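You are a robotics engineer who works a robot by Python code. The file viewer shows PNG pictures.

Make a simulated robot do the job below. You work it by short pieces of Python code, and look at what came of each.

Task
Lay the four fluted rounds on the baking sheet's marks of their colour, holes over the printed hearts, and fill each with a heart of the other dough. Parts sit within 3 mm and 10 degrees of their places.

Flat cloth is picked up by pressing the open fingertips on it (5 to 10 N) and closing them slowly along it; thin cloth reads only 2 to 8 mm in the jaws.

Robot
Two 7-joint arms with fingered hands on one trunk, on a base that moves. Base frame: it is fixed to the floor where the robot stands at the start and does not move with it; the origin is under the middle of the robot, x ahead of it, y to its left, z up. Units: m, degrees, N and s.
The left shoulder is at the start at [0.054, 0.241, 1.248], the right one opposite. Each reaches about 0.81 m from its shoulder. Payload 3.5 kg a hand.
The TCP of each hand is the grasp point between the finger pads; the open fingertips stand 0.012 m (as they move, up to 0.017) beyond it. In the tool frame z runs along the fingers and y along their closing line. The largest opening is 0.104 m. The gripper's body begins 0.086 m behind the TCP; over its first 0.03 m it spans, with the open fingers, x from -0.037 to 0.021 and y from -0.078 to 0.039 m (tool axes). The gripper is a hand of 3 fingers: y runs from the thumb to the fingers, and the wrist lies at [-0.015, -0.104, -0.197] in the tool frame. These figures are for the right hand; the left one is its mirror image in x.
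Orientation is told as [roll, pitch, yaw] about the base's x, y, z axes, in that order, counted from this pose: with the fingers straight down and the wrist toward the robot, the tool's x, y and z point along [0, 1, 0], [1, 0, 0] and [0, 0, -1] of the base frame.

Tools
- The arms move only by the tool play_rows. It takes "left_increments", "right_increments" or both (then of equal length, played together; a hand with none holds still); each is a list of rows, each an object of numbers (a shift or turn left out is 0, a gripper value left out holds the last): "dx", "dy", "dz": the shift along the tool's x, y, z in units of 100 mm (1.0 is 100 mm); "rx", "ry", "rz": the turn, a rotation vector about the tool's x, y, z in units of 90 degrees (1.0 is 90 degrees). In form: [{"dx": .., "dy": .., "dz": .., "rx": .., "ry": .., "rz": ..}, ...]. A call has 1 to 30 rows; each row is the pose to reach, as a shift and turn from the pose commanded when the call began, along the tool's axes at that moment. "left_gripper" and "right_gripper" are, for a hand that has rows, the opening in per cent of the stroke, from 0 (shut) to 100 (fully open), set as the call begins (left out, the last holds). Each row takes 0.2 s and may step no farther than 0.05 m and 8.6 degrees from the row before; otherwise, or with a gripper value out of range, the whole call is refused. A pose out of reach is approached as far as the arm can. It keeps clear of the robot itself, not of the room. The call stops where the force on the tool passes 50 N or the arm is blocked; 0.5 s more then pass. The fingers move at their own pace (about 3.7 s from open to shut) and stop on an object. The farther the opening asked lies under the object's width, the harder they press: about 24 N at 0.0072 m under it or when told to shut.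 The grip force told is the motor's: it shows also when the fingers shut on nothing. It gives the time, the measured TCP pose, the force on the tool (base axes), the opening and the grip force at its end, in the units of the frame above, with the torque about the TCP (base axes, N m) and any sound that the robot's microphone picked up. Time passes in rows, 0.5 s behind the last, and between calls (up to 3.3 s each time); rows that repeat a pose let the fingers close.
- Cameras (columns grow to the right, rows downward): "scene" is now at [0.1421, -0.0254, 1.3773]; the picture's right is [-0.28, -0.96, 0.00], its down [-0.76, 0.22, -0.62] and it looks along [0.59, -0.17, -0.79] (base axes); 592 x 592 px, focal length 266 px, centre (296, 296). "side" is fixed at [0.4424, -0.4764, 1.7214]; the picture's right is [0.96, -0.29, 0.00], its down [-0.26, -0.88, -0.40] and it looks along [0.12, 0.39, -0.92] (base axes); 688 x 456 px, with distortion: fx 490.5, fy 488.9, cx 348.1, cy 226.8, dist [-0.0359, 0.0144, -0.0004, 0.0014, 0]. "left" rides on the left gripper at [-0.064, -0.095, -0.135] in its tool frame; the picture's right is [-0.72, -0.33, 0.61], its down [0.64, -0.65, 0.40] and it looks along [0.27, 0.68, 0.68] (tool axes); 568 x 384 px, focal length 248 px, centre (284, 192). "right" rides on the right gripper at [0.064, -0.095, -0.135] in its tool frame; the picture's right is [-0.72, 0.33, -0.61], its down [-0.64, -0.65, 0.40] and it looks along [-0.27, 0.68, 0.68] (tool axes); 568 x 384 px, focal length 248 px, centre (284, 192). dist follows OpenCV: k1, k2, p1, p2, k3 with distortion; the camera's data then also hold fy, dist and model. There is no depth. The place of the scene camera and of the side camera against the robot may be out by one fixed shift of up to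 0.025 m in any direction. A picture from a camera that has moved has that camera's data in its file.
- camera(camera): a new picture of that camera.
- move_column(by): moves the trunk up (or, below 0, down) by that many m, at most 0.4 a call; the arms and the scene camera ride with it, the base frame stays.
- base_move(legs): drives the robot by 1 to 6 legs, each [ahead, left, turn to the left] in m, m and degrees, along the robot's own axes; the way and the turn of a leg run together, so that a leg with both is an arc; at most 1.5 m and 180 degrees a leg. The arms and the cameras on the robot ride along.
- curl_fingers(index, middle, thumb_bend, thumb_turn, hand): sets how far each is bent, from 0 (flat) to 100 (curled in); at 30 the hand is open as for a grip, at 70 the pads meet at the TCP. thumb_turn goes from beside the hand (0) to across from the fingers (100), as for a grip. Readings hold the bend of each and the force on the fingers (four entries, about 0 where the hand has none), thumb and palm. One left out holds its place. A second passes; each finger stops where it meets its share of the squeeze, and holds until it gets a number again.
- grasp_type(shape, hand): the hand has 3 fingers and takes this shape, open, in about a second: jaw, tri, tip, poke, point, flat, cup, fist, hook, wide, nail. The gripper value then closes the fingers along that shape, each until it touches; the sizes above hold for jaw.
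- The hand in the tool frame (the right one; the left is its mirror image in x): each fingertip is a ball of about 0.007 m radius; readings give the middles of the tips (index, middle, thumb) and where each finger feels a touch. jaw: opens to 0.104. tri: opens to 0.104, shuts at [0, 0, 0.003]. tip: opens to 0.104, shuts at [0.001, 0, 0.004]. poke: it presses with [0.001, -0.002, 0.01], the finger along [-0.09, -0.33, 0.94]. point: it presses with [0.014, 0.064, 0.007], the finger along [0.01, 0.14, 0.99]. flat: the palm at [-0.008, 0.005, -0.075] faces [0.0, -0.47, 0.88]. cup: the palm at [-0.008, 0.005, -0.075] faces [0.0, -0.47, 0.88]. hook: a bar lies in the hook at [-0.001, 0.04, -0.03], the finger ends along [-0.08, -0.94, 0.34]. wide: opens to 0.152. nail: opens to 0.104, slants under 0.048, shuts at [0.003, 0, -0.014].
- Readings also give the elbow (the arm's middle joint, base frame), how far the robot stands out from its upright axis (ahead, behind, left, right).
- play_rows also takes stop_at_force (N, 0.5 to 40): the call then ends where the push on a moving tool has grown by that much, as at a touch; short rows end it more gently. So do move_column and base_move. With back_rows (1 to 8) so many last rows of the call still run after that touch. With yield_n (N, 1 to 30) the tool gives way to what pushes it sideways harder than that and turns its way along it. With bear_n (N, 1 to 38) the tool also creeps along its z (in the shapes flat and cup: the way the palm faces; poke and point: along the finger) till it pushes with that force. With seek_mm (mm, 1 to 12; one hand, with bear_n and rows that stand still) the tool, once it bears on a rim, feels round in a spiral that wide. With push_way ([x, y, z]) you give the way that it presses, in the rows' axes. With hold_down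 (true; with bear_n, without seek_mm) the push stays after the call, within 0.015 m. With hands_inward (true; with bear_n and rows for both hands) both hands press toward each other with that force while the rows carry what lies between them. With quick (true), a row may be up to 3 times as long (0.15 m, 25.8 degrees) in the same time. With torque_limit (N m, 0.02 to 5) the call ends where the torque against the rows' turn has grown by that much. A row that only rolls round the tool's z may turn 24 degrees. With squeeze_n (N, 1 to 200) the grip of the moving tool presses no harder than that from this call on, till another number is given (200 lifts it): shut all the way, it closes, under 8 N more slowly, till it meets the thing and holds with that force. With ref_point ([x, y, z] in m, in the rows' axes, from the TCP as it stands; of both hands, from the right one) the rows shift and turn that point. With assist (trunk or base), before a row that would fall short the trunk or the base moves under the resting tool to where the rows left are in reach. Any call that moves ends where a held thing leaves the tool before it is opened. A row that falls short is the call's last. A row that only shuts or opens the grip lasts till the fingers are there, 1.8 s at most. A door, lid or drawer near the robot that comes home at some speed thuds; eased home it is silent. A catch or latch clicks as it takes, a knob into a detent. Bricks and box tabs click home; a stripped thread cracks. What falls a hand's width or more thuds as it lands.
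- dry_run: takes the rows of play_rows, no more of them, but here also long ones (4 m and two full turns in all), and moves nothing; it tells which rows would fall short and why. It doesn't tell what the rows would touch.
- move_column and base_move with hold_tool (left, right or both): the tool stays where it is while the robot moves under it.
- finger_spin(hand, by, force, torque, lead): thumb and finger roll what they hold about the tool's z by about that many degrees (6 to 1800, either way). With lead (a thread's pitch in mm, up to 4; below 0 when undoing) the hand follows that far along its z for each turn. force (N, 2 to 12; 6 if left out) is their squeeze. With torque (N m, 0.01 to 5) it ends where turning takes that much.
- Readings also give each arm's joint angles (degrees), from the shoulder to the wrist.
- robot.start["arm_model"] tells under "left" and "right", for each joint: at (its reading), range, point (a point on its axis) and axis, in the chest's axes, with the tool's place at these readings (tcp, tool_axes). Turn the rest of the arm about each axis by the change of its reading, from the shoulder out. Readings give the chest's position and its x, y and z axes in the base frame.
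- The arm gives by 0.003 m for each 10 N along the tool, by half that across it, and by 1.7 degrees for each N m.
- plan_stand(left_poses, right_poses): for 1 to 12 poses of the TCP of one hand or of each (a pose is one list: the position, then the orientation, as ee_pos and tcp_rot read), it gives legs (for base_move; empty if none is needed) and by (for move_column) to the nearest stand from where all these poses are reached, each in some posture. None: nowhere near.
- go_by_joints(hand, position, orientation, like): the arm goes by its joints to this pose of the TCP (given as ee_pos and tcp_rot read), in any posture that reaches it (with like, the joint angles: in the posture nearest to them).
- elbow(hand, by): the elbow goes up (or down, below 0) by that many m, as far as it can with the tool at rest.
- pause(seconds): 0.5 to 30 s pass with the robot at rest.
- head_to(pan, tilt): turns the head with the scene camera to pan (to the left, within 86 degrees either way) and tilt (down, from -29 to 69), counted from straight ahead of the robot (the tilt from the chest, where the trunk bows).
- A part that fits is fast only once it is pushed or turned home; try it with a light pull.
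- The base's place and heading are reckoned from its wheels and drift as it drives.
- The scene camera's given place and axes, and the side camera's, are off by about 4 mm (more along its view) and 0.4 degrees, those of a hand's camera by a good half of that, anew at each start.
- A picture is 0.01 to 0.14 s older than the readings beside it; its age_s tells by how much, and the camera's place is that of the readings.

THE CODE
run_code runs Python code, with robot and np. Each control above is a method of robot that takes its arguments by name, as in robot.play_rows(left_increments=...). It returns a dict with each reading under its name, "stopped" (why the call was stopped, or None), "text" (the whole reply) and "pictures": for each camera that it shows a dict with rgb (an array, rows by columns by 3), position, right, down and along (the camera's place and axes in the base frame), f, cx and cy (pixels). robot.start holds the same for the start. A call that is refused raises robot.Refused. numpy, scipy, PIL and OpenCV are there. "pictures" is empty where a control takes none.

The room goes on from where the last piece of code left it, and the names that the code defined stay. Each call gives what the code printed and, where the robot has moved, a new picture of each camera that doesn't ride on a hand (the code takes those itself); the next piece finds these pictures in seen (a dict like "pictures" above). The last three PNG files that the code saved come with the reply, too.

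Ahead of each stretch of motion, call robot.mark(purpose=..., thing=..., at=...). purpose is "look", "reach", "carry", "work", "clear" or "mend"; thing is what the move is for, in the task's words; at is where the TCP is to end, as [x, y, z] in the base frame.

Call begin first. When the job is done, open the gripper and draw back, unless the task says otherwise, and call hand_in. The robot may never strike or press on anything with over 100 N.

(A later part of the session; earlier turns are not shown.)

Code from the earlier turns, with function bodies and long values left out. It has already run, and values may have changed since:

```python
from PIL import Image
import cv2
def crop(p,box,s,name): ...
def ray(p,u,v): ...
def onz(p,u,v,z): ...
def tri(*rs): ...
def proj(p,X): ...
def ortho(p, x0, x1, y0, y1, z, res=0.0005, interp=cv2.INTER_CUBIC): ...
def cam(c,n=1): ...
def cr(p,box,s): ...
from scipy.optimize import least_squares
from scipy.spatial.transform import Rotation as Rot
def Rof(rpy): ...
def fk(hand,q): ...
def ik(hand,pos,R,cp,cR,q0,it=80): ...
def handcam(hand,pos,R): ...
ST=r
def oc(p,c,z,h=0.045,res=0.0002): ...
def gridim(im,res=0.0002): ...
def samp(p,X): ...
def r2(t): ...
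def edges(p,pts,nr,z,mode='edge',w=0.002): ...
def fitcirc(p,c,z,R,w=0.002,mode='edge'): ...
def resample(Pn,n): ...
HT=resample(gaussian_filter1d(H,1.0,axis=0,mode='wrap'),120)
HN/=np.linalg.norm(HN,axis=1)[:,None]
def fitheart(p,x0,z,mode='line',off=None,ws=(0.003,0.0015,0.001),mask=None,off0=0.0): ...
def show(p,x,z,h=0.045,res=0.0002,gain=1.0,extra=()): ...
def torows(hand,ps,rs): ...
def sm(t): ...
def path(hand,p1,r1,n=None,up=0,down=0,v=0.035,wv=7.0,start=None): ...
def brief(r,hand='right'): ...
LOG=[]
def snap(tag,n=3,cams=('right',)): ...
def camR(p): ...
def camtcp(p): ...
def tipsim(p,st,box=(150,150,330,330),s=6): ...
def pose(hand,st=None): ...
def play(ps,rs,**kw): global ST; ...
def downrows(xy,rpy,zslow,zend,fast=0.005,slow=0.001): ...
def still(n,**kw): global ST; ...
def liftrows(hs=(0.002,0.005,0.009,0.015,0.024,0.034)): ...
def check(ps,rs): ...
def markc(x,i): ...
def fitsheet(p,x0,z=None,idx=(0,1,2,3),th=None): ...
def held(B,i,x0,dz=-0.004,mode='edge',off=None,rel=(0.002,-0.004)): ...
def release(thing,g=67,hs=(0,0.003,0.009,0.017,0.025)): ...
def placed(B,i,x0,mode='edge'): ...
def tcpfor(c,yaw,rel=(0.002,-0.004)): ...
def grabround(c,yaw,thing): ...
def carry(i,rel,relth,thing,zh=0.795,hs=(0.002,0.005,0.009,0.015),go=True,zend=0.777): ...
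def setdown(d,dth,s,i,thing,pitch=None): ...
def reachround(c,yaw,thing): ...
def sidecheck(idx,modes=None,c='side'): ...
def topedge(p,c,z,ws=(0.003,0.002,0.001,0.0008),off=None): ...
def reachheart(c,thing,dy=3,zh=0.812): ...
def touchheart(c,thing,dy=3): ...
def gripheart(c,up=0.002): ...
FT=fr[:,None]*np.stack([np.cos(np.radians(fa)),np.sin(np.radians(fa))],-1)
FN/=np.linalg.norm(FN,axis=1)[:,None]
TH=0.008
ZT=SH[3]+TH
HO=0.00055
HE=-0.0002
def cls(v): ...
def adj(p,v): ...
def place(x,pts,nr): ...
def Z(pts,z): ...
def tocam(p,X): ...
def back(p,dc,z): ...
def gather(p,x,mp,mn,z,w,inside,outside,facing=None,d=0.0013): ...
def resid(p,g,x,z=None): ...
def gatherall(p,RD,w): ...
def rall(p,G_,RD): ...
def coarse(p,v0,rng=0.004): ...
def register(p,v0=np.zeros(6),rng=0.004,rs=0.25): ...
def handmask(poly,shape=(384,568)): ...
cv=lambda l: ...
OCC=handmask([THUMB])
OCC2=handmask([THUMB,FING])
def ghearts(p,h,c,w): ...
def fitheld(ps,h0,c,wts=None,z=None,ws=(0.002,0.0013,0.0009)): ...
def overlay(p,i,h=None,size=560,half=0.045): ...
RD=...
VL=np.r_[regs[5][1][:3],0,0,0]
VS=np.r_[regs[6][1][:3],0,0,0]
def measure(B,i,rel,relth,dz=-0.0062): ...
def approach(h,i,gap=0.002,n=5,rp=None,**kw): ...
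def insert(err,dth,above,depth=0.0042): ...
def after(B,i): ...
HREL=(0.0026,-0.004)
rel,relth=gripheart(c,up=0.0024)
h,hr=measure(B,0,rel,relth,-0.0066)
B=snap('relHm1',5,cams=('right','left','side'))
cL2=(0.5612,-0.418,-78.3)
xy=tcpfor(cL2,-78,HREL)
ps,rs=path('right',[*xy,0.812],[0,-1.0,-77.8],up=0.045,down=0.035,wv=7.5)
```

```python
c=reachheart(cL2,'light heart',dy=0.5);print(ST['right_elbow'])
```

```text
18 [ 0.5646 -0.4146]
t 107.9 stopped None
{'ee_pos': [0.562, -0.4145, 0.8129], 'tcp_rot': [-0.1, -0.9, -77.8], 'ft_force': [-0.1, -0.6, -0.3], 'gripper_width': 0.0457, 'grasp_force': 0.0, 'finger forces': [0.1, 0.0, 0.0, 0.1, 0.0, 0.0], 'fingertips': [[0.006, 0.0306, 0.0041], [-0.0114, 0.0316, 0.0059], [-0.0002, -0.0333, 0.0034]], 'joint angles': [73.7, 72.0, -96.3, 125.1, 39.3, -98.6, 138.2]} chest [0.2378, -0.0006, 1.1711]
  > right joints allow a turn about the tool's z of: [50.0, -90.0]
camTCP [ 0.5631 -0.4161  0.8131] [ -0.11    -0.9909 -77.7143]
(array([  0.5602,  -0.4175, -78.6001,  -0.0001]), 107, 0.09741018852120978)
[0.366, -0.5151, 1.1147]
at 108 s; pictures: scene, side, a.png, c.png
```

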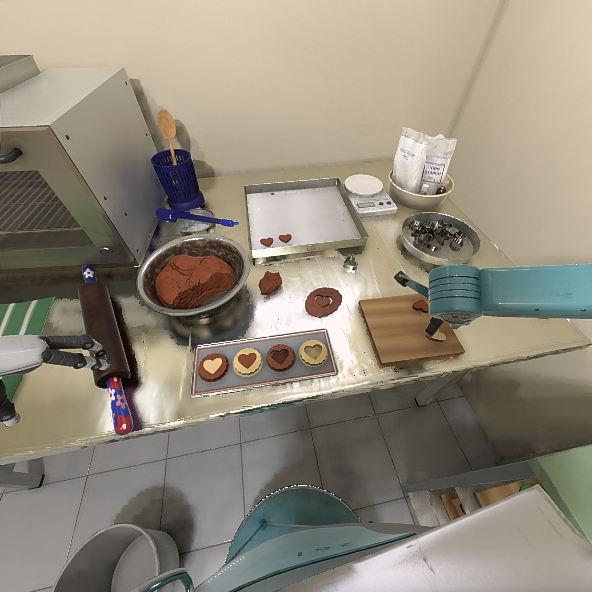

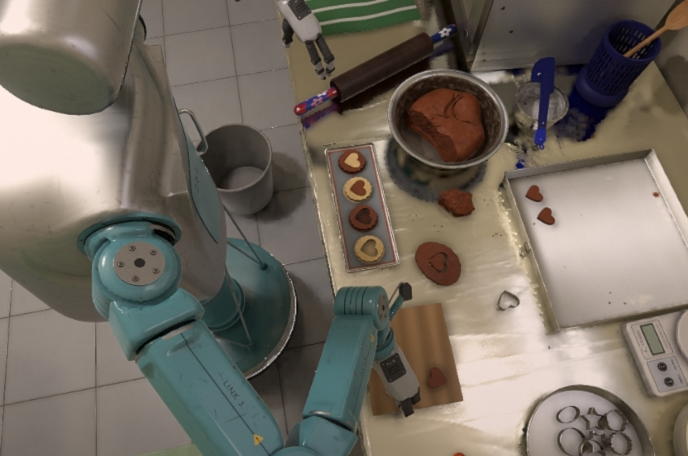

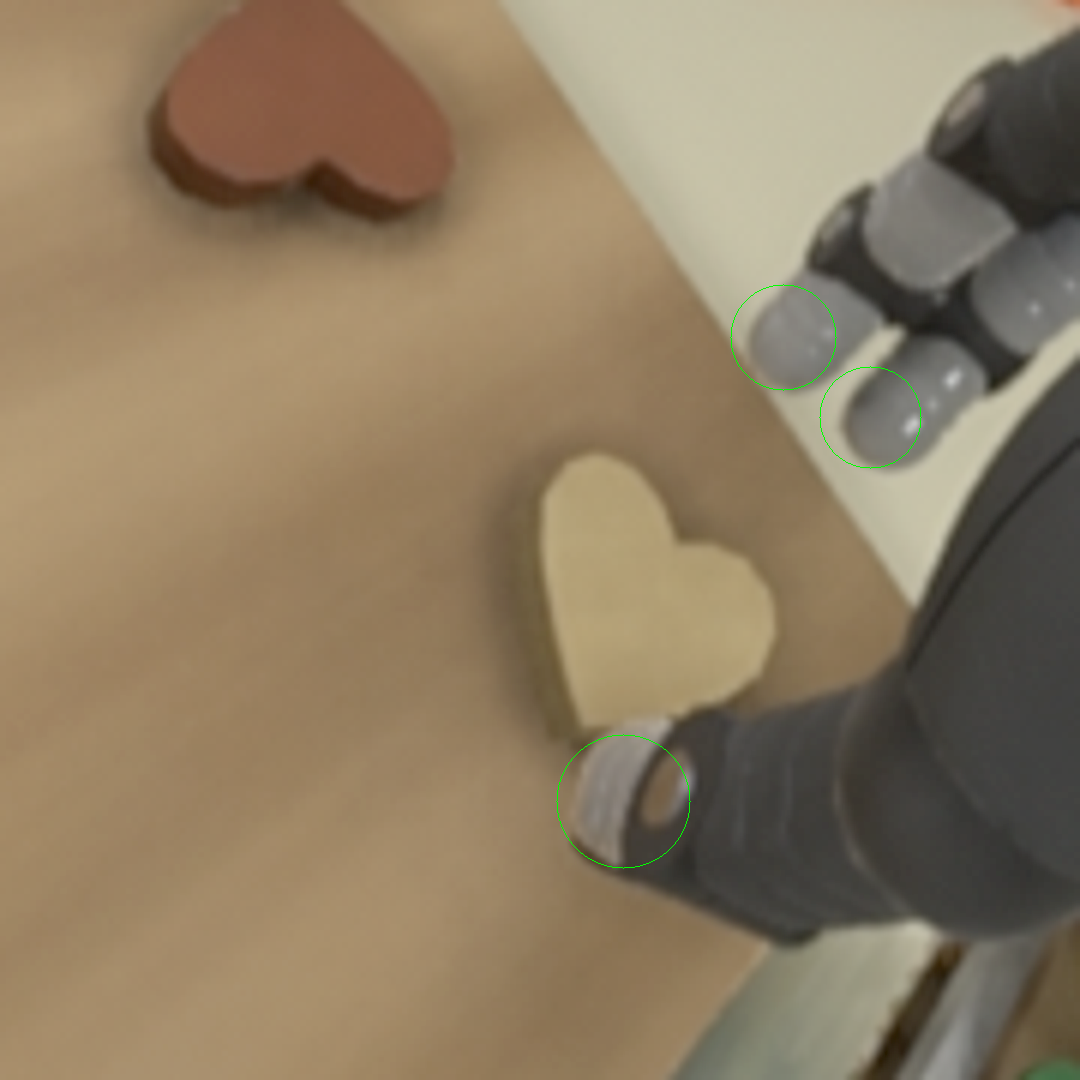

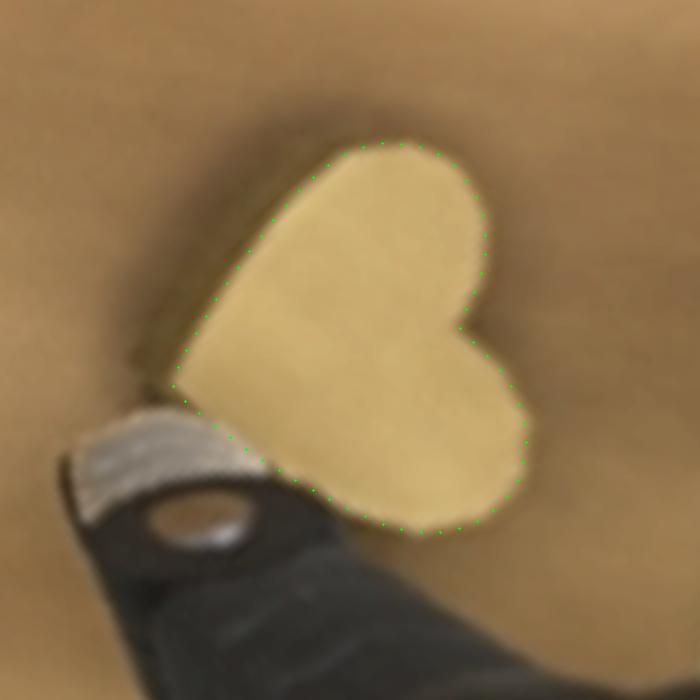

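```python
c=touchheart(c,'light heart',dy=0.5)
rel,relth=gripheart(c,up=0.0021)
```

```text
t 110.6 stopped stopped in row 11 (right hand): the force on the tool changed by as much as was asked; the commanded pose now lies on the row's line, as far along as the tool got
{'ee_pos': [0.5634, -0.4135, 0.7883], 'tcp_rot': [0.1, -0.8, -78.1], 'ft_force': [-0.1, -0.2, 1.0], 'gripper_width': 0.046, 'grasp_force': 0.0, 'finger forces': [0.0, 0.0, 0.0, 0.0, 0.9, 0.0], 'fingertips': [[0.006, 0.0306, 0.0041], [-0.0114, 0.0316, 0.0059], [-0.0002, -0.0333, 0.0034]], 'joint angles': [70.9, 69.6, -97.1, 122.0, 37.2, -96.6, 140.2]} chest [0.2377, -0.0006, 1.171]
  > right_touch: [-, -, [0.0031, -0.0368, 0.0122]]
  > right joints allow a turn about the tool's z of: [50.0, -90.0]
  > stopped in row 11 (right hand): the force on the tool changed by as much as was asked; the commanded pose now lies on the row's line, as far along as the tool got
camTCP [ 0.5639 -0.4136  0.7896] [ -0.059   -0.8761 -78.1574]
(array([  0.5603,  -0.4172, -78.1835,   0.    ]), 110, 0.10552189215436181) rel [ 0.0028 -0.0043] -0.026074339868486618
t 111.8 stopped None
{'ee_pos': [0.5614, -0.4143, 0.7899], 'tcp_rot': [-0.1, -0.9, -78.2], 'ft_force': [0.9, 0.1, 0.6], 'gripper_width': 0.0284, 'grasp_force': 3.5, 'finger forces': [2.2, 1.7, 0.0, 0.1, 4.0, 0.0], 'fingertips': [[0.0059, 0.0215, 0.0038], [-0.0109, 0.0206, 0.0043], [-0.0004, -0.0245, 0.0024]], 'joint angles': [70.9, 70.0, -97.0, 122.4, 37.3, -96.8, 140.1]} chest [0.2377, -0.0006, 1.1711]
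  > left_mean force: [-0.1, -0.11, -0.09]
  > right_mean force: [0.13, 0.21, 0.14]
  > right_touch: [[0.0071, 0.0158, 0.0052], [-0.0116, 0.0159, 0.0051], [-0.0003, -0.0196, 0.0048]]
  > right joints allow a turn about the tool's z of: [50.0, -90.0]
camTCP [ 0.5624 -0.4141  0.7906] [  0.0109  -0.9583 -78.1984]
(array([  0.5593,  -0.4165, -79.8876,   0.0001]), 77, 0.14000181602159378) rel [ 0.0018 -0.0035] -1.6892488159556365
at 112 s; pictures: scene, side, a.png, c.png
```

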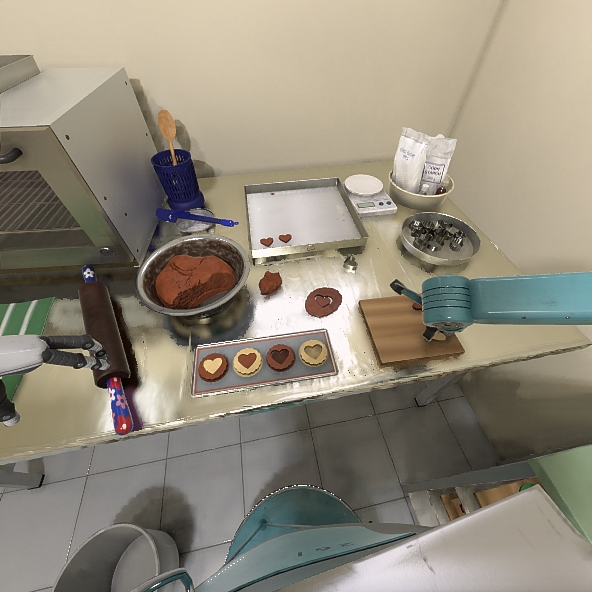

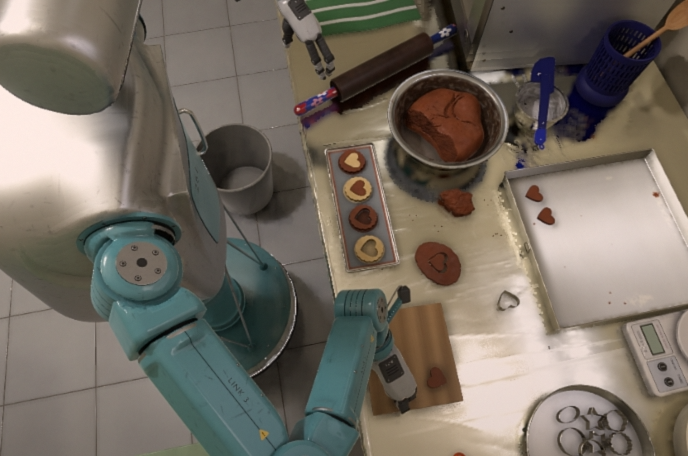

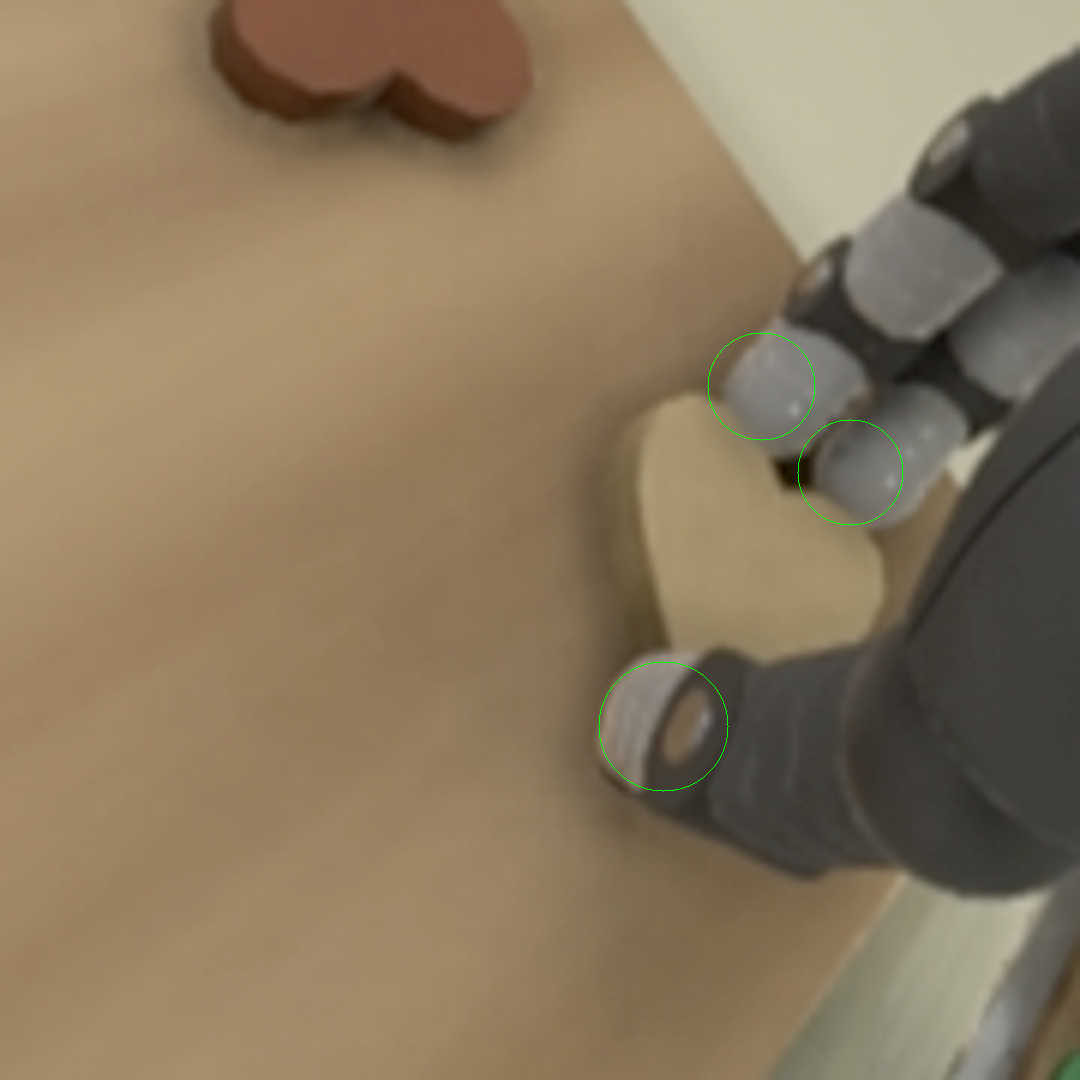

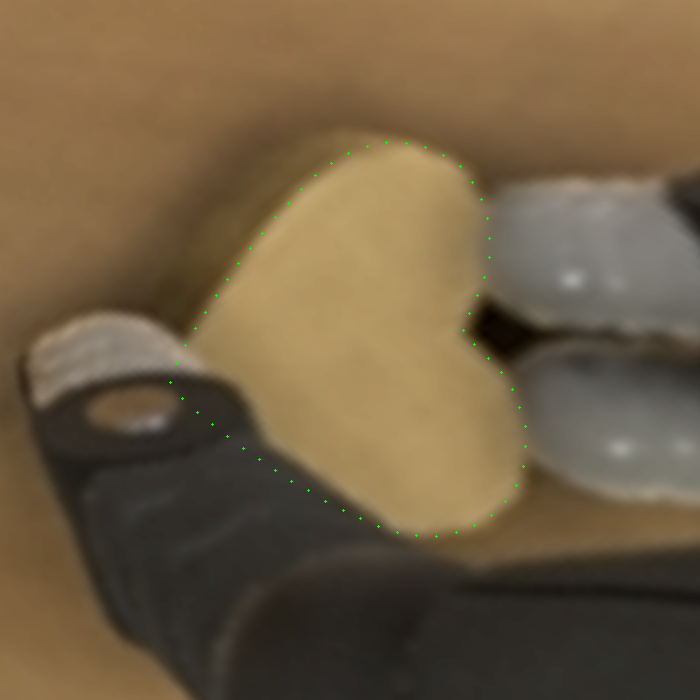

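```python
def carryH(i,rel,relth,thing,zh=0.80,hs=(0.003,0.008)):
    yaw=RD[i][2]-relth;xy=tcpfor(RD[i],yaw,rel)
    ps,rs=liftrows(hs);p2,q2=path('right',[*xy,zh],[rs[0][0],rs[0][1],yaw],up=0.05,down=0.05,wv=7.8,start=(ps[-1],rs[-1]))
    ps+=p2;rs+=q2;print(len(ps),xy,yaw)
    assert check(ps,rs)
    robot.mark(purpose='carry',thing=thing,at=[*xy,0.786])
    play(ps,rs)
carryH(2,rel,relth,'light heart')
B=snap('hoverHm3',5,cams=('right','left','side'));Image.fromarray(tipsim(B['right'],ST)).save('a.png')
h,hr=measure(B,2,rel,relth,-0.0063)
```

```text
16 [ 0.6131 -0.0663] -5.942156587107903
t 115.4 stopped None
{'ee_pos': [0.612, -0.0644, 0.7993], 'tcp_rot': [-0.1, -0.7, -6.0], 'ft_force': [1.0, 0.6, -0.6], 'gripper_width': 0.0281, 'grasp_force': 3.5, 'finger forces': [2.2, 1.5, 0.2, 0.0, 3.7, 0.0], 'fingertips': [[0.0061, 0.02, 0.0047], [-0.0109, 0.0206, 0.0043], [0.0012, -0.0256, 0.0026]], 'joint angles': [77.6, 24.7, -103.9, 118.6, 25.3, -91.3, 107.5]} chest [0.2378, -0.0006, 1.171]
  > right_touch: [[0.0086, 0.0149, 0.0052], [-0.0118, 0.0164, 0.0055], [0.0004, -0.0198, 0.0063]]
  > right joints allow a turn about the tool's z of: [80.0, -80.0]
camTCP [ 0.6132 -0.0645  0.8007] [-0.1808 -0.7505 -6.0059]
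reg [(580, np.float64(0.1)), (642, np.float64(0.2)), (266, np.float64(0.07))] [ 1.9  0.3 -0.3]
R fixed z err mm [1.44 3.  ] deg 0.02 bottom over top 13.18 dz -6.3 ([[44, 22, 30]], np.float64(0.201))
R free err mm [0.69 3.46] deg -0.09 bottom over top 14.19 dz -5.29 ([[43, 22, 29]], np.float64(0.178))
L fixed err mm [0.57 1.84] deg -6.5 bottom over top 13.18 dz -6.3 ([[9, 38, 0]], np.float64(0.163))
S fixed err mm [0.95 3.36] deg 3.68 bottom over top 13.18 dz -6.3 ([[14, 25, 25]], np.float64(0.25))
all err mm [0.74 3.25] deg -0.62 bottom over top 13.95 dz -5.53 ([[44, 22, 29], [8, 36, 0], [14, 27, 26]], np.float64(0.227))
at 115 s; pictures: scene, side, a.png, b.png
```

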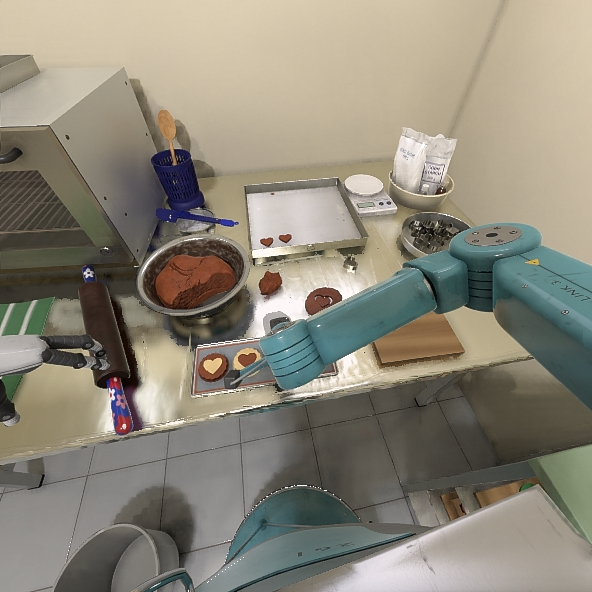

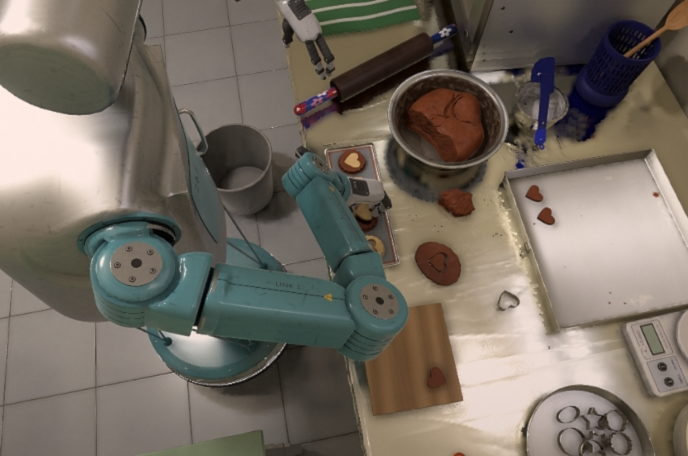

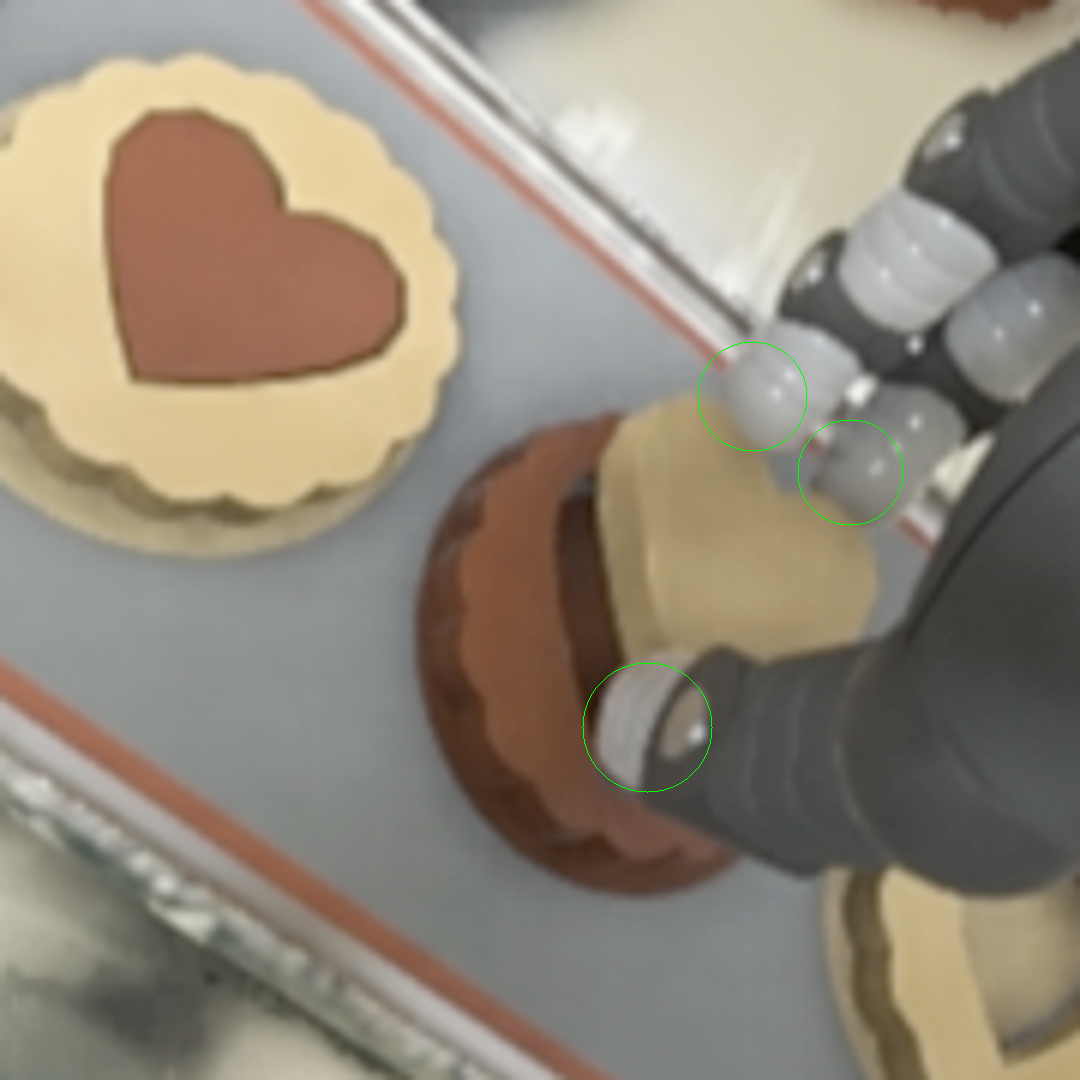

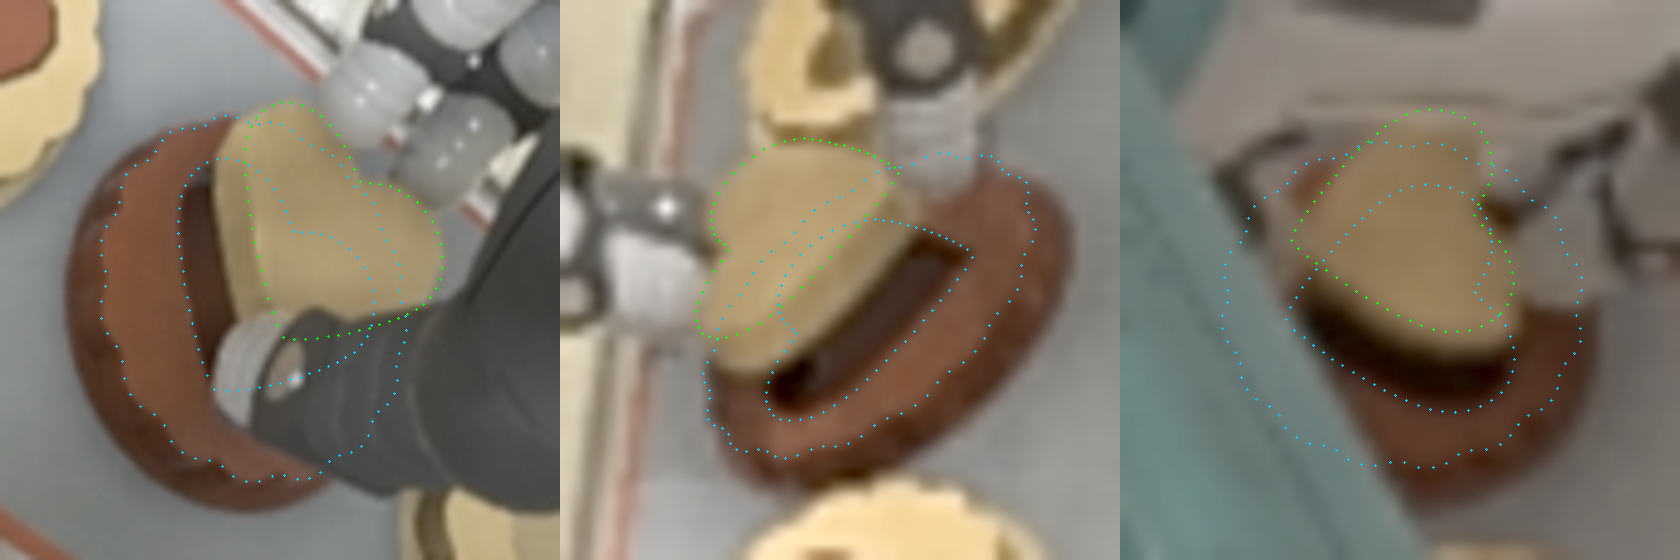

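```python
h2=np.array([RD[2][0]+0.0009,RD[2][1]+0.0027,ZT+TH+0.0136,RD[2][2]-0.1])
approach(h2,2,gap=0.0022,n=4,rp=(0,-0.9))
B=snap('nearHm3',5,cams=('right','left','side'));h,hr=measure(B,2,rel,relth,-0.006)
```

```text
move [ -0.9  -2.7 -11.4] [ 0.18 -0.15  0.1 ]
t 116.5 stopped None
{'ee_pos': [0.6129, -0.0678, 0.7881], 'tcp_rot': [0.4, -1.2, -6.1], 'ft_force': [0.1, 0.2, 0.2], 'gripper_width': 0.0281, 'grasp_force': 4.0, 'finger forces': [2.4, 1.7, 0.0, 0.0, 3.6, 0.0], 'fingertips': [[0.0061, 0.02, 0.0047], [-0.0109, 0.0206, 0.0043], [0.0012, -0.0256, 0.0026]], 'joint angles': [77.3, 25.0, -105.9, 117.9, 23.3, -89.6, 109.0]} chest [0.2379, -0.0007, 1.1707]
  > right_touch: [[0.0084, 0.015, 0.0053], [-0.0107, 0.0163, 0.0053], [0.0, -0.0189, 0.0055]]
  > right joints allow a turn about the tool's z of: [80.0, -80.0]
camTCP [ 0.6131 -0.0671  0.7907] [ 0.3703 -1.3495 -6.0083]
reg [(581, np.float64(0.09)), (613, np.float64(0.2)), (283, np.float64(0.08))] [ 2.2  0.1 -1.3]
R fixed z err mm [1.47 0.58] deg -1.84 bottom over top 2.37 dz -6.0 ([[39, 26, 31]], np.float64(0.231))
R free err mm [0.53 1.08] deg -1.59 bottom over top 3.66 dz -4.71 ([[39, 25, 31]], np.float64(0.202))
L fixed err mm [ 0.09 -0.71] deg -3.86 bottom over top 2.37 dz -6.0 ([[11, 35, 10]], np.float64(0.188))
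S fixed err mm [0.76 0.47] deg 2.32 bottom over top 2.37 dz -6.0 ([[21, 28, 21]], np.float64(0.25))
all err mm [1.01 0.7 ] deg -1.51 bottom over top 2.99 dz -5.38 ([[39, 25, 31], [13, 37, 7], [22, 33, 30]], np.float64(0.241))
at 117 s; pictures: scene, side, b.png
```

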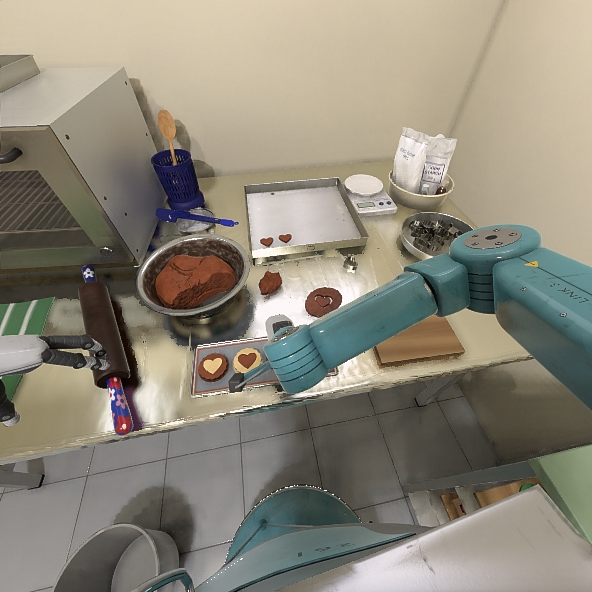

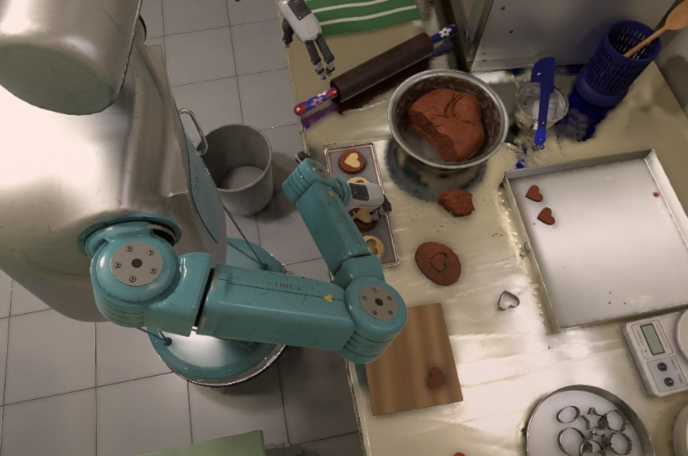

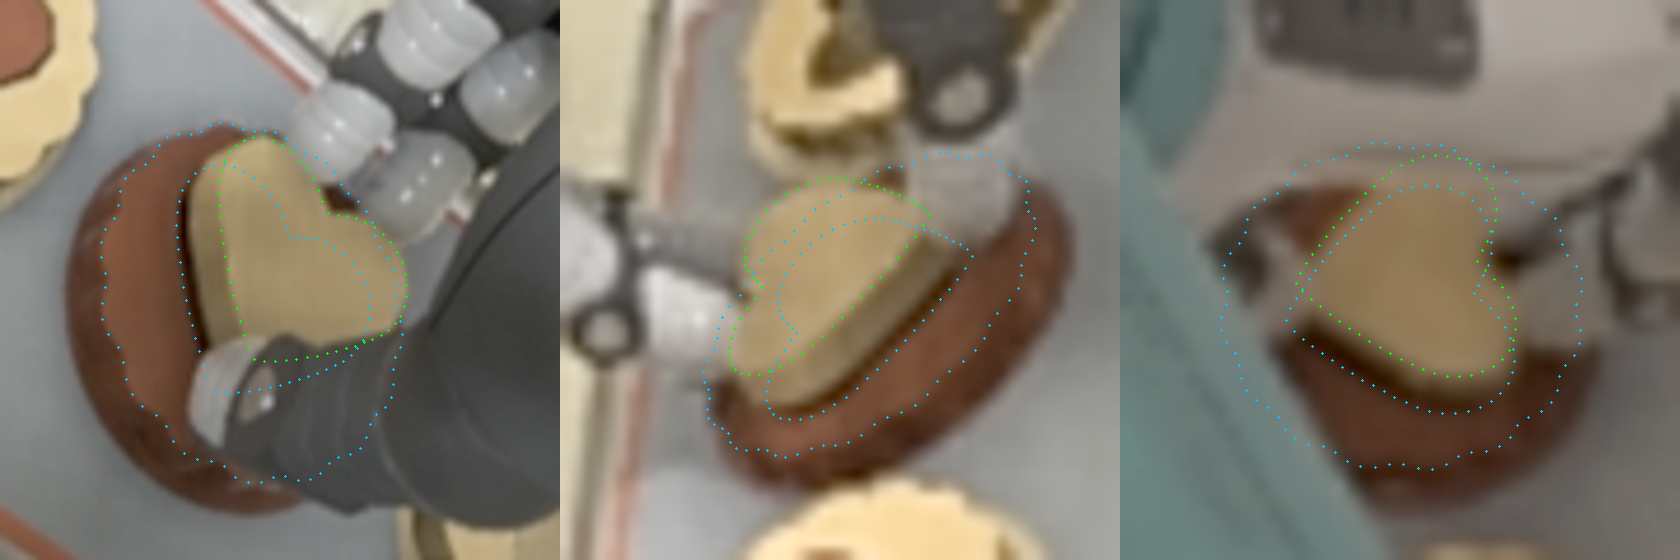

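```python
def hR(h): return Rot.from_euler('xyz',[h[4],h[5],h[3]],degrees=True).as_matrix()
def localcam(p,h):
    # camera in the heart's frame (origin: middle of its underside)
    R=hR(h);q=dict(p);q['position']=R.T@(p['position']-np.array(h[:3]))
    for k in ('right','down','along'): q[k]=R.T@p[k]
    return q
def fit6(ps,h0,c,wts,ws=(0.0015,0.001,0.0008),he=None):
    h=np.r_[h0,np.zeros(len(ps))].astype(float)
    for w in ws:
        GG=[ghearts(localcam(p,h),[0,0,TH,0],c,w) for p in ps]
        def f(u):
            r_=[wt*(resid(localcam(p,u),g,[0,0,0])-u[6+k]) for k,(p,G_,wt) in enumerate(zip(ps,GG,wts)) for dz,g in G_]
            return np.concatenate(r_+[np.tile(u[6:]*0.5,20),np.tile(u[4:6]*0.00001,20)])
        s=least_squares(f,h,loss='cauchy',f_scale=0.00025,x_scale=[1e-3]*3+[3]*3+[1e-3]*len(ps));h=s.x
    return h,[[len(g['mp']) for _,g in G_] for G_ in GG],round(np.median(np.abs(s.fun[:-40-20*len(ps)]))*1000,3)
def overlay6(p,i,h,size=620,half=0.034):
    c=proj(p,[*RD[i][:2],ZT+0.005])[0];d=(np.array([*RD[i][:2],ZT])-p['position'])@p['along'];r=int(half/d*p['f'])
    box=(int(c[0])-r,int(c[1])-r,int(c[0])+r,int(c[1])+r);s=size/(2*r)
    im=np.array(Image.fromarray(p['rgb']).crop(box).resize((size,size),Image.BICUBIC));im=np.clip((im/255.)**0.8*330,0,255).astype(np.uint8)
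    items=[(Z(place(RD[i],HT+HO*HN,HN)[0][::2],ZT),(0,200,255)),(Z(place(RD[i],FT,FN)[0],ZT),(0,200,255)),(Z((HT+HE*HN)[::2],TH)@hR(h).T+h[:3],(0,255,0)),(Z((HT+HE*HN)[::2],0.0)@hR(h).T+h[:3],(255,0,255))]
    for X,col in items:
        for u,v in proj(p,X): cv2.circle(im,(int((u-box[0])*s),int((v-box[1])*s)),1,col,-1)
    return im
def measure6(B,i,h):
    B['right']['occ']=OCC2
    pr=register(B['right'],rng=0.005)[0];pl=register(B['left'],VL,0.002)[0];pS=register(B['side'],VS,0.001)[0];pr['occ']=OCC
    h0=[h[0],h[1],h[2]-TH,h[3],0,0];t,rr=camtcp(pr)
    for n,ps,w in (('R',[pr],[1]),('RL',[pr,pl],[1,.5]),('RS',[pr,pS],[1,.5]),('RLS',[pr,pl,pS],[1,.5,.5])):
        g,cnt,m=fit6(ps,h0,1-i%2,w)
        print(n,'err',((g[:2]-RD[i][:2])*1000).round(2),'above',round((g[2]-ZT)*1000,2),'yaw',round(g[3]-RD[i][2],2),'tilt',g[4:6].round(1),'size',(g[6:]*1000).round(2),'dz',round((g[2]+TH-t[2])*1000,2),cnt,m)
    Image.fromarray(np.hstack([overlay6(p,i,g) for p in (pr,pl,pS)])).save('b.png');return g
print('hover');measure6(LOG[-2],2,[RD[2][0]+0.001,RD[2][1]+0.0031,ZT+TH+0.0137,RD[2][2]])
print('near');g=measure6(B,2,h)
```

```text
hover
R err [0.05 3.98] above 15.19 yaw 2.53 tilt [ 2.7 -3.2] size [-0.05] dz -4.3 [[42, 20, 31]] 0.155
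RL err [0.71 3.5 ] above 14.24 yaw 1.66 tilt [ 1.9 -2.7] size [-0.    0.05] dz -5.25 [[42, 21, 31], [7, 39, 1]] 0.143
RS err [1.1  3.21] above 13.66 yaw 2.58 tilt [ 2.8 -3.7] size [0.07 0.07] dz -5.82 [[41, 24, 32], [13, 12, 27]] 0.173
RLS err [1.02 3.25] above 13.77 yaw 1.67 tilt [ 2.2 -2.6] size [ 0.09 -0.01  0.04] dz -5.72 [[42, 22, 31], [8, 39, 0], [13, 18, 25]] 0.174
near
R err [-0.07  1.58] above 4.55 yaw 2.25 tilt [ 3.4 -3.7] size [-0.04] dz -3.82 [[37, 25, 31]] 0.11
RL err [0.95 0.85] above 3.15 yaw 0.99 tilt [ 2.  -2.9] size [0.01 0.06] dz -5.22 [[38, 26, 31], [10, 33, 9]] 0.115
RS err [1.08 0.75] above 2.92 yaw 1.74 tilt [ 2.9 -3.5] size [ 0.08 -0.16] dz -5.45 [[38, 25, 32], [16, 19, 9]] 0.104
RLS err [1.12 0.71] above 2.9 yaw 1.4 tilt [ 2.3 -3.1] size [ 0.06  0.05 -0.15] dz -5.47 [[38, 25, 31], [11, 32, 10], [17, 24, 9]] 0.103
at 117 s; pictures: b.png
```

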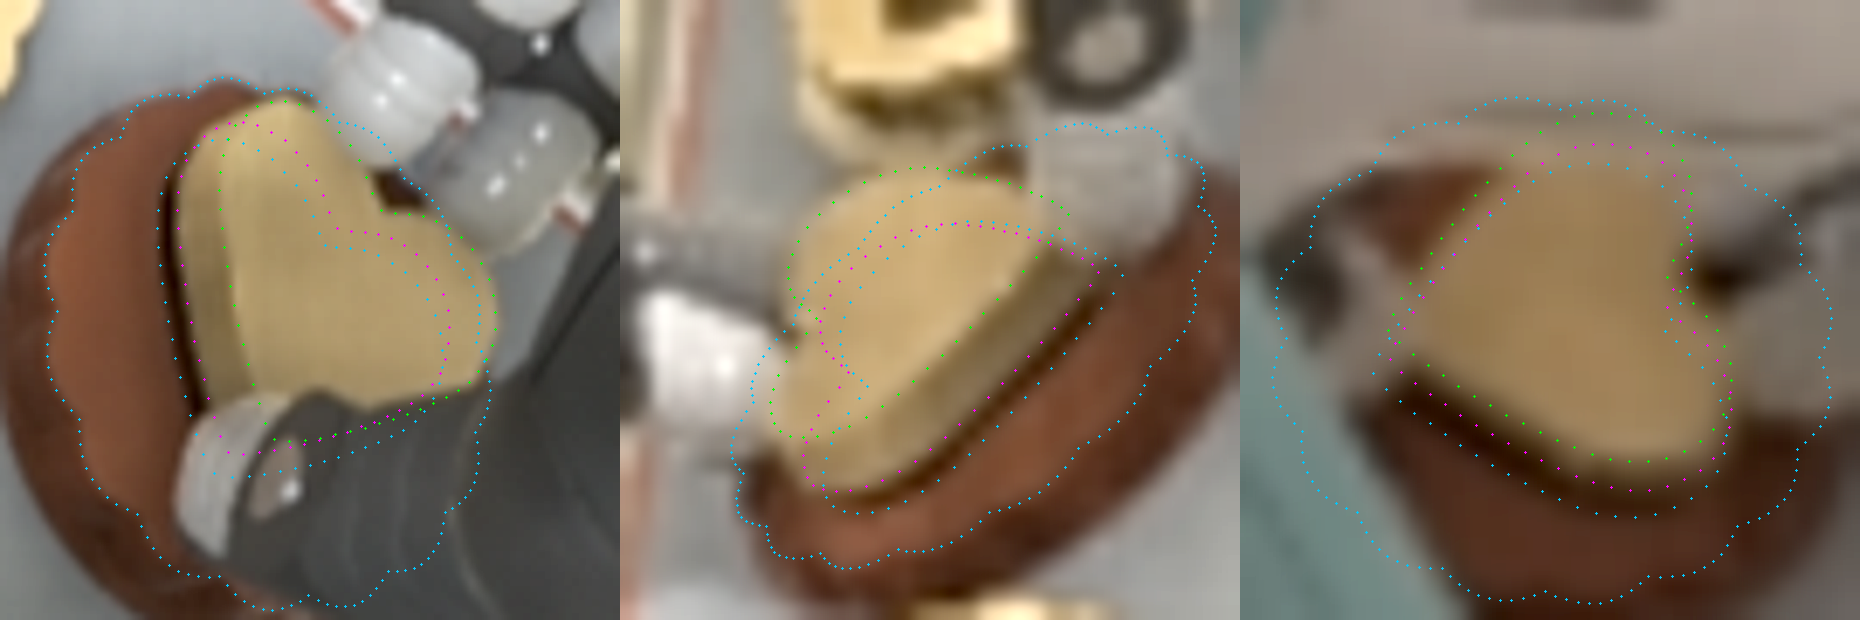

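```python
def adjust(g,i,drp,dyaw,down,n=3,err=None):
    t,rr=pose('right');d=np.r_[-(np.array(err)/1000 if err is not None else g[:2]-RD[i][:2]),-down]
    hb=np.r_[r2(rr[2])@np.array([0.002,-0.002]),-0.0138];r1=rr+np.r_[drp,dyaw]
    M=Rof(r1)@Rof(rr).T;t1=t+hb+d-M@hb
    us=np.arange(1,n+1)/n;play([t+(t1-t)*u for u in us],[rr+(r1-rr)*u for u in us])
adjust(g,2,(-1.6,2.0),-1.1,0.0013,err=(1.05,0.75))
B=snap('near2Hm3',5,cams=('right','left','side'))
g=measure6(B,2,[*RD[2][:2],ZT+TH+0.0016,RD[2][2]])
```

```text
t 117.4 stopped None
{'ee_pos': [0.6128, -0.068, 0.788], 'tcp_rot': [-1.2, 0.8, -7.1], 'ft_force': [0.4, 0.6, 0.3], 'gripper_width': 0.0281, 'grasp_force': 3.8, 'finger forces': [2.3, 1.7, 0.0, 0.0, 3.6, 0.0], 'fingertips': [[0.0061, 0.02, 0.0047], [-0.0109, 0.0206, 0.0043], [0.0012, -0.0256, 0.0026]], 'joint angles': [77.4, 24.0, -104.8, 116.3, 26.6, -90.6, 107.9]} chest [0.2379, -0.0006, 1.1707]
  > right_touch: [[0.0082, 0.0146, 0.0053], [-0.0114, 0.0156, 0.005], [0.0001, -0.0195, 0.0062]]
  > right joints allow a turn about the tool's z of: [80.0, -80.0]
camTCP [ 0.6127 -0.0671  0.7888] [-1.1793  0.7091 -7.0562]
R err [-1.42  0.56] above 2.91 yaw 1.65 tilt [ 2.5 -2. ] size [-0.03] dz -3.48 [[32, 25, 31]] 0.085
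RL err [-0.18 -0.44] above 1.03 yaw 0.51 tilt [ 1.  -1.6] size [0.03 0.06] dz -5.36 [[31, 25, 31], [3, 36, 10]] 0.12
RS err [-0.33 -0.47] above 1.07 yaw 0.77 tilt [ 1.9 -1.5] size [ 0.17 -0.11] dz -5.33 [[30, 25, 32], [19, 25, 16]] 0.121
RLS err [-0.23 -0.51] above 0.97 yaw 0.26 tilt [ 1.2 -1.4] size [ 0.08  0.07 -0.06] dz -5.43 [[31, 25, 31], [3, 34, 11], [18, 27, 16]] 0.127
at 117 s; pictures: scene, side, b.png
```

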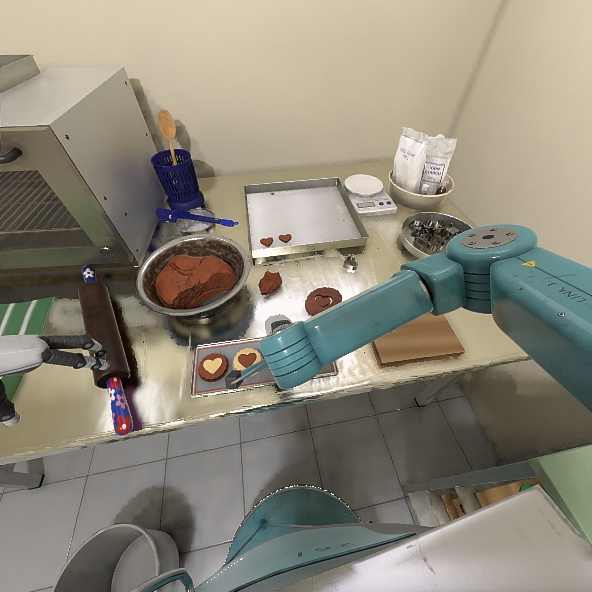

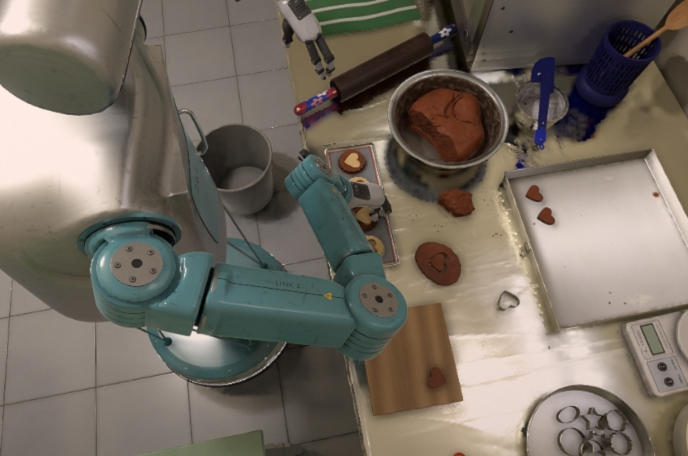

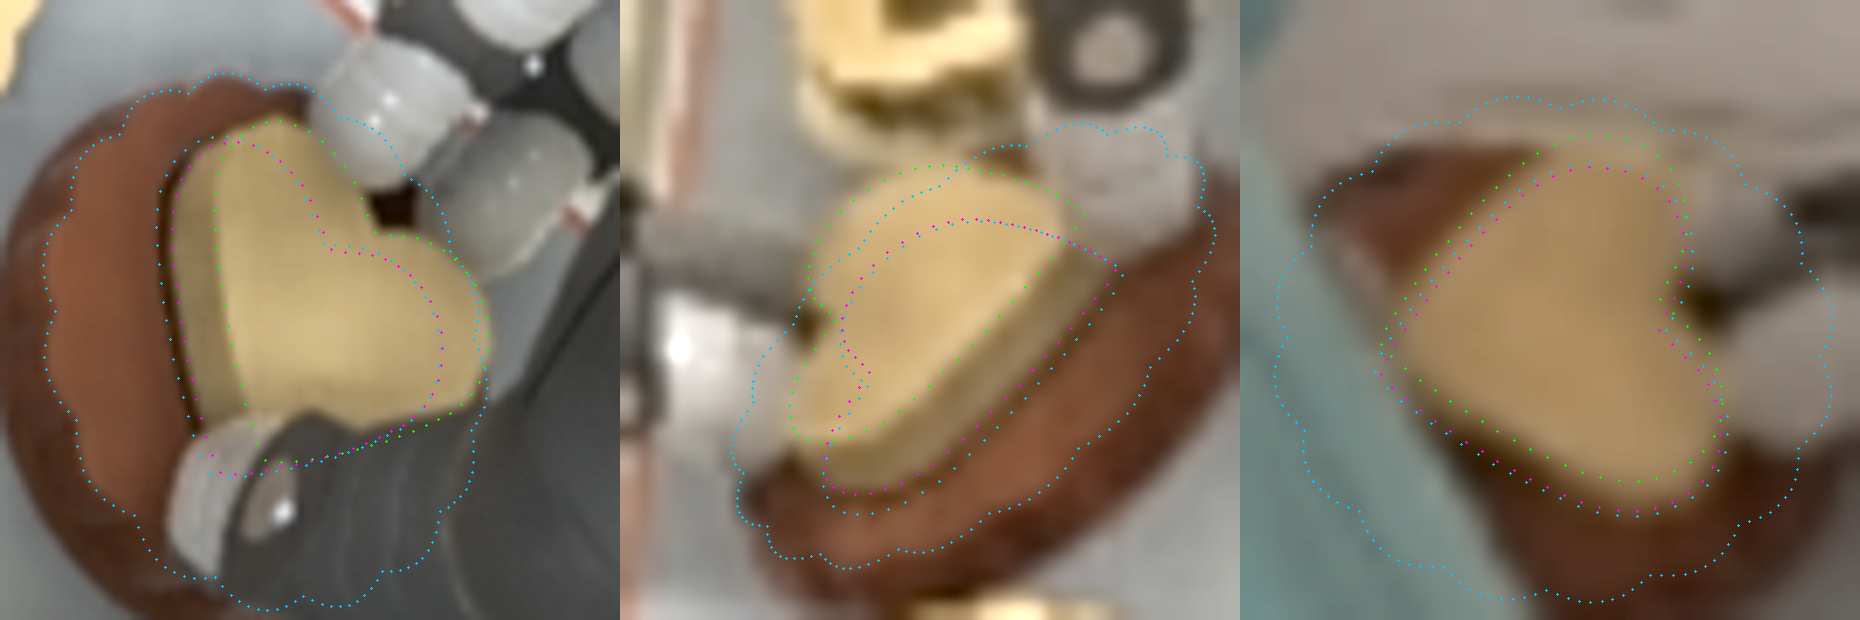

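```python
insert((-0.25,-0.4),0.2,1.0,depth=0.0045)
B=snap('inHm3',5,cams=('right','left','side'))
g=measure6(B,2,[*RD[2][:2],ZT+TH-0.0012,RD[2][2]]);Image.fromarray(tipsim(B['right'],ST)).save('a.png')
```

```text
t 119.2 stopped stopped in row 7 (right hand): the force on the tool changed by as much as was asked; the commanded pose now lies on the row's line, as far along as the tool got
{'ee_pos': [0.6133, -0.0681, 0.7854], 'tcp_rot': [-1.3, 0.8, -7.1], 'ft_force': [0.2, -0.3, 0.9], 'gripper_width': 0.0275, 'grasp_force': 3.5, 'finger forces': [1.6, 2.2, 0.1, 0.1, 3.3, 0.0], 'fingertips': [[0.006, 0.0209, 0.0043], [-0.0109, 0.0206, 0.0043], [0.0002, -0.0241, 0.0025]], 'joint angles': [77.2, 24.0, -104.8, 116.0, 26.5, -90.4, 107.7]} chest [0.2378, -0.0006, 1.1707]
  > right_touch: [[0.0067, 0.0161, 0.0048], [-0.0111, 0.0156, 0.0051], [-0.0002, -0.019, 0.0055]]
  > right joints allow a turn about the tool's z of: [80.0, -80.0]
  > stopped in row 7 (right hand): the force on the tool changed by as much as was asked; the commanded pose now lies on the row's line, as far along as the tool got
camTCP [ 0.6135 -0.0665  0.7885] [-1.2689  0.6822 -7.1786]
R err [ 0.46 -0.32] above 0.18 yaw 0.44 tilt [ 1.7 -2.4] size [-0.02] dz -4.86 [[27, 25, 31]] 0.089
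RL err [ 0.52 -0.42] above 0.05 yaw -1.36 tilt [ 0.2 -0.8] size [-0.05 -0.02] dz -4.99 [[29, 25, 31], [3, 38, 25]] 0.101
RS err [ 0.74 -0.66] above -0.37 yaw 0.46 tilt [ 1.7 -2.3] size [0.06 0.12] dz -5.41 [[28, 25, 31], [23, 27, 14]] 0.095
RLS err [ 0.66 -0.73] above -0.38 yaw -0.54 tilt [ 0.8 -0.9] size [ 0.07 -0.06  0.19] dz -5.43 [[29, 25, 30], [2, 38, 24], [24, 29, 15]] 0.106
at 119 s; pictures: scene, side, b.png, a.png
```

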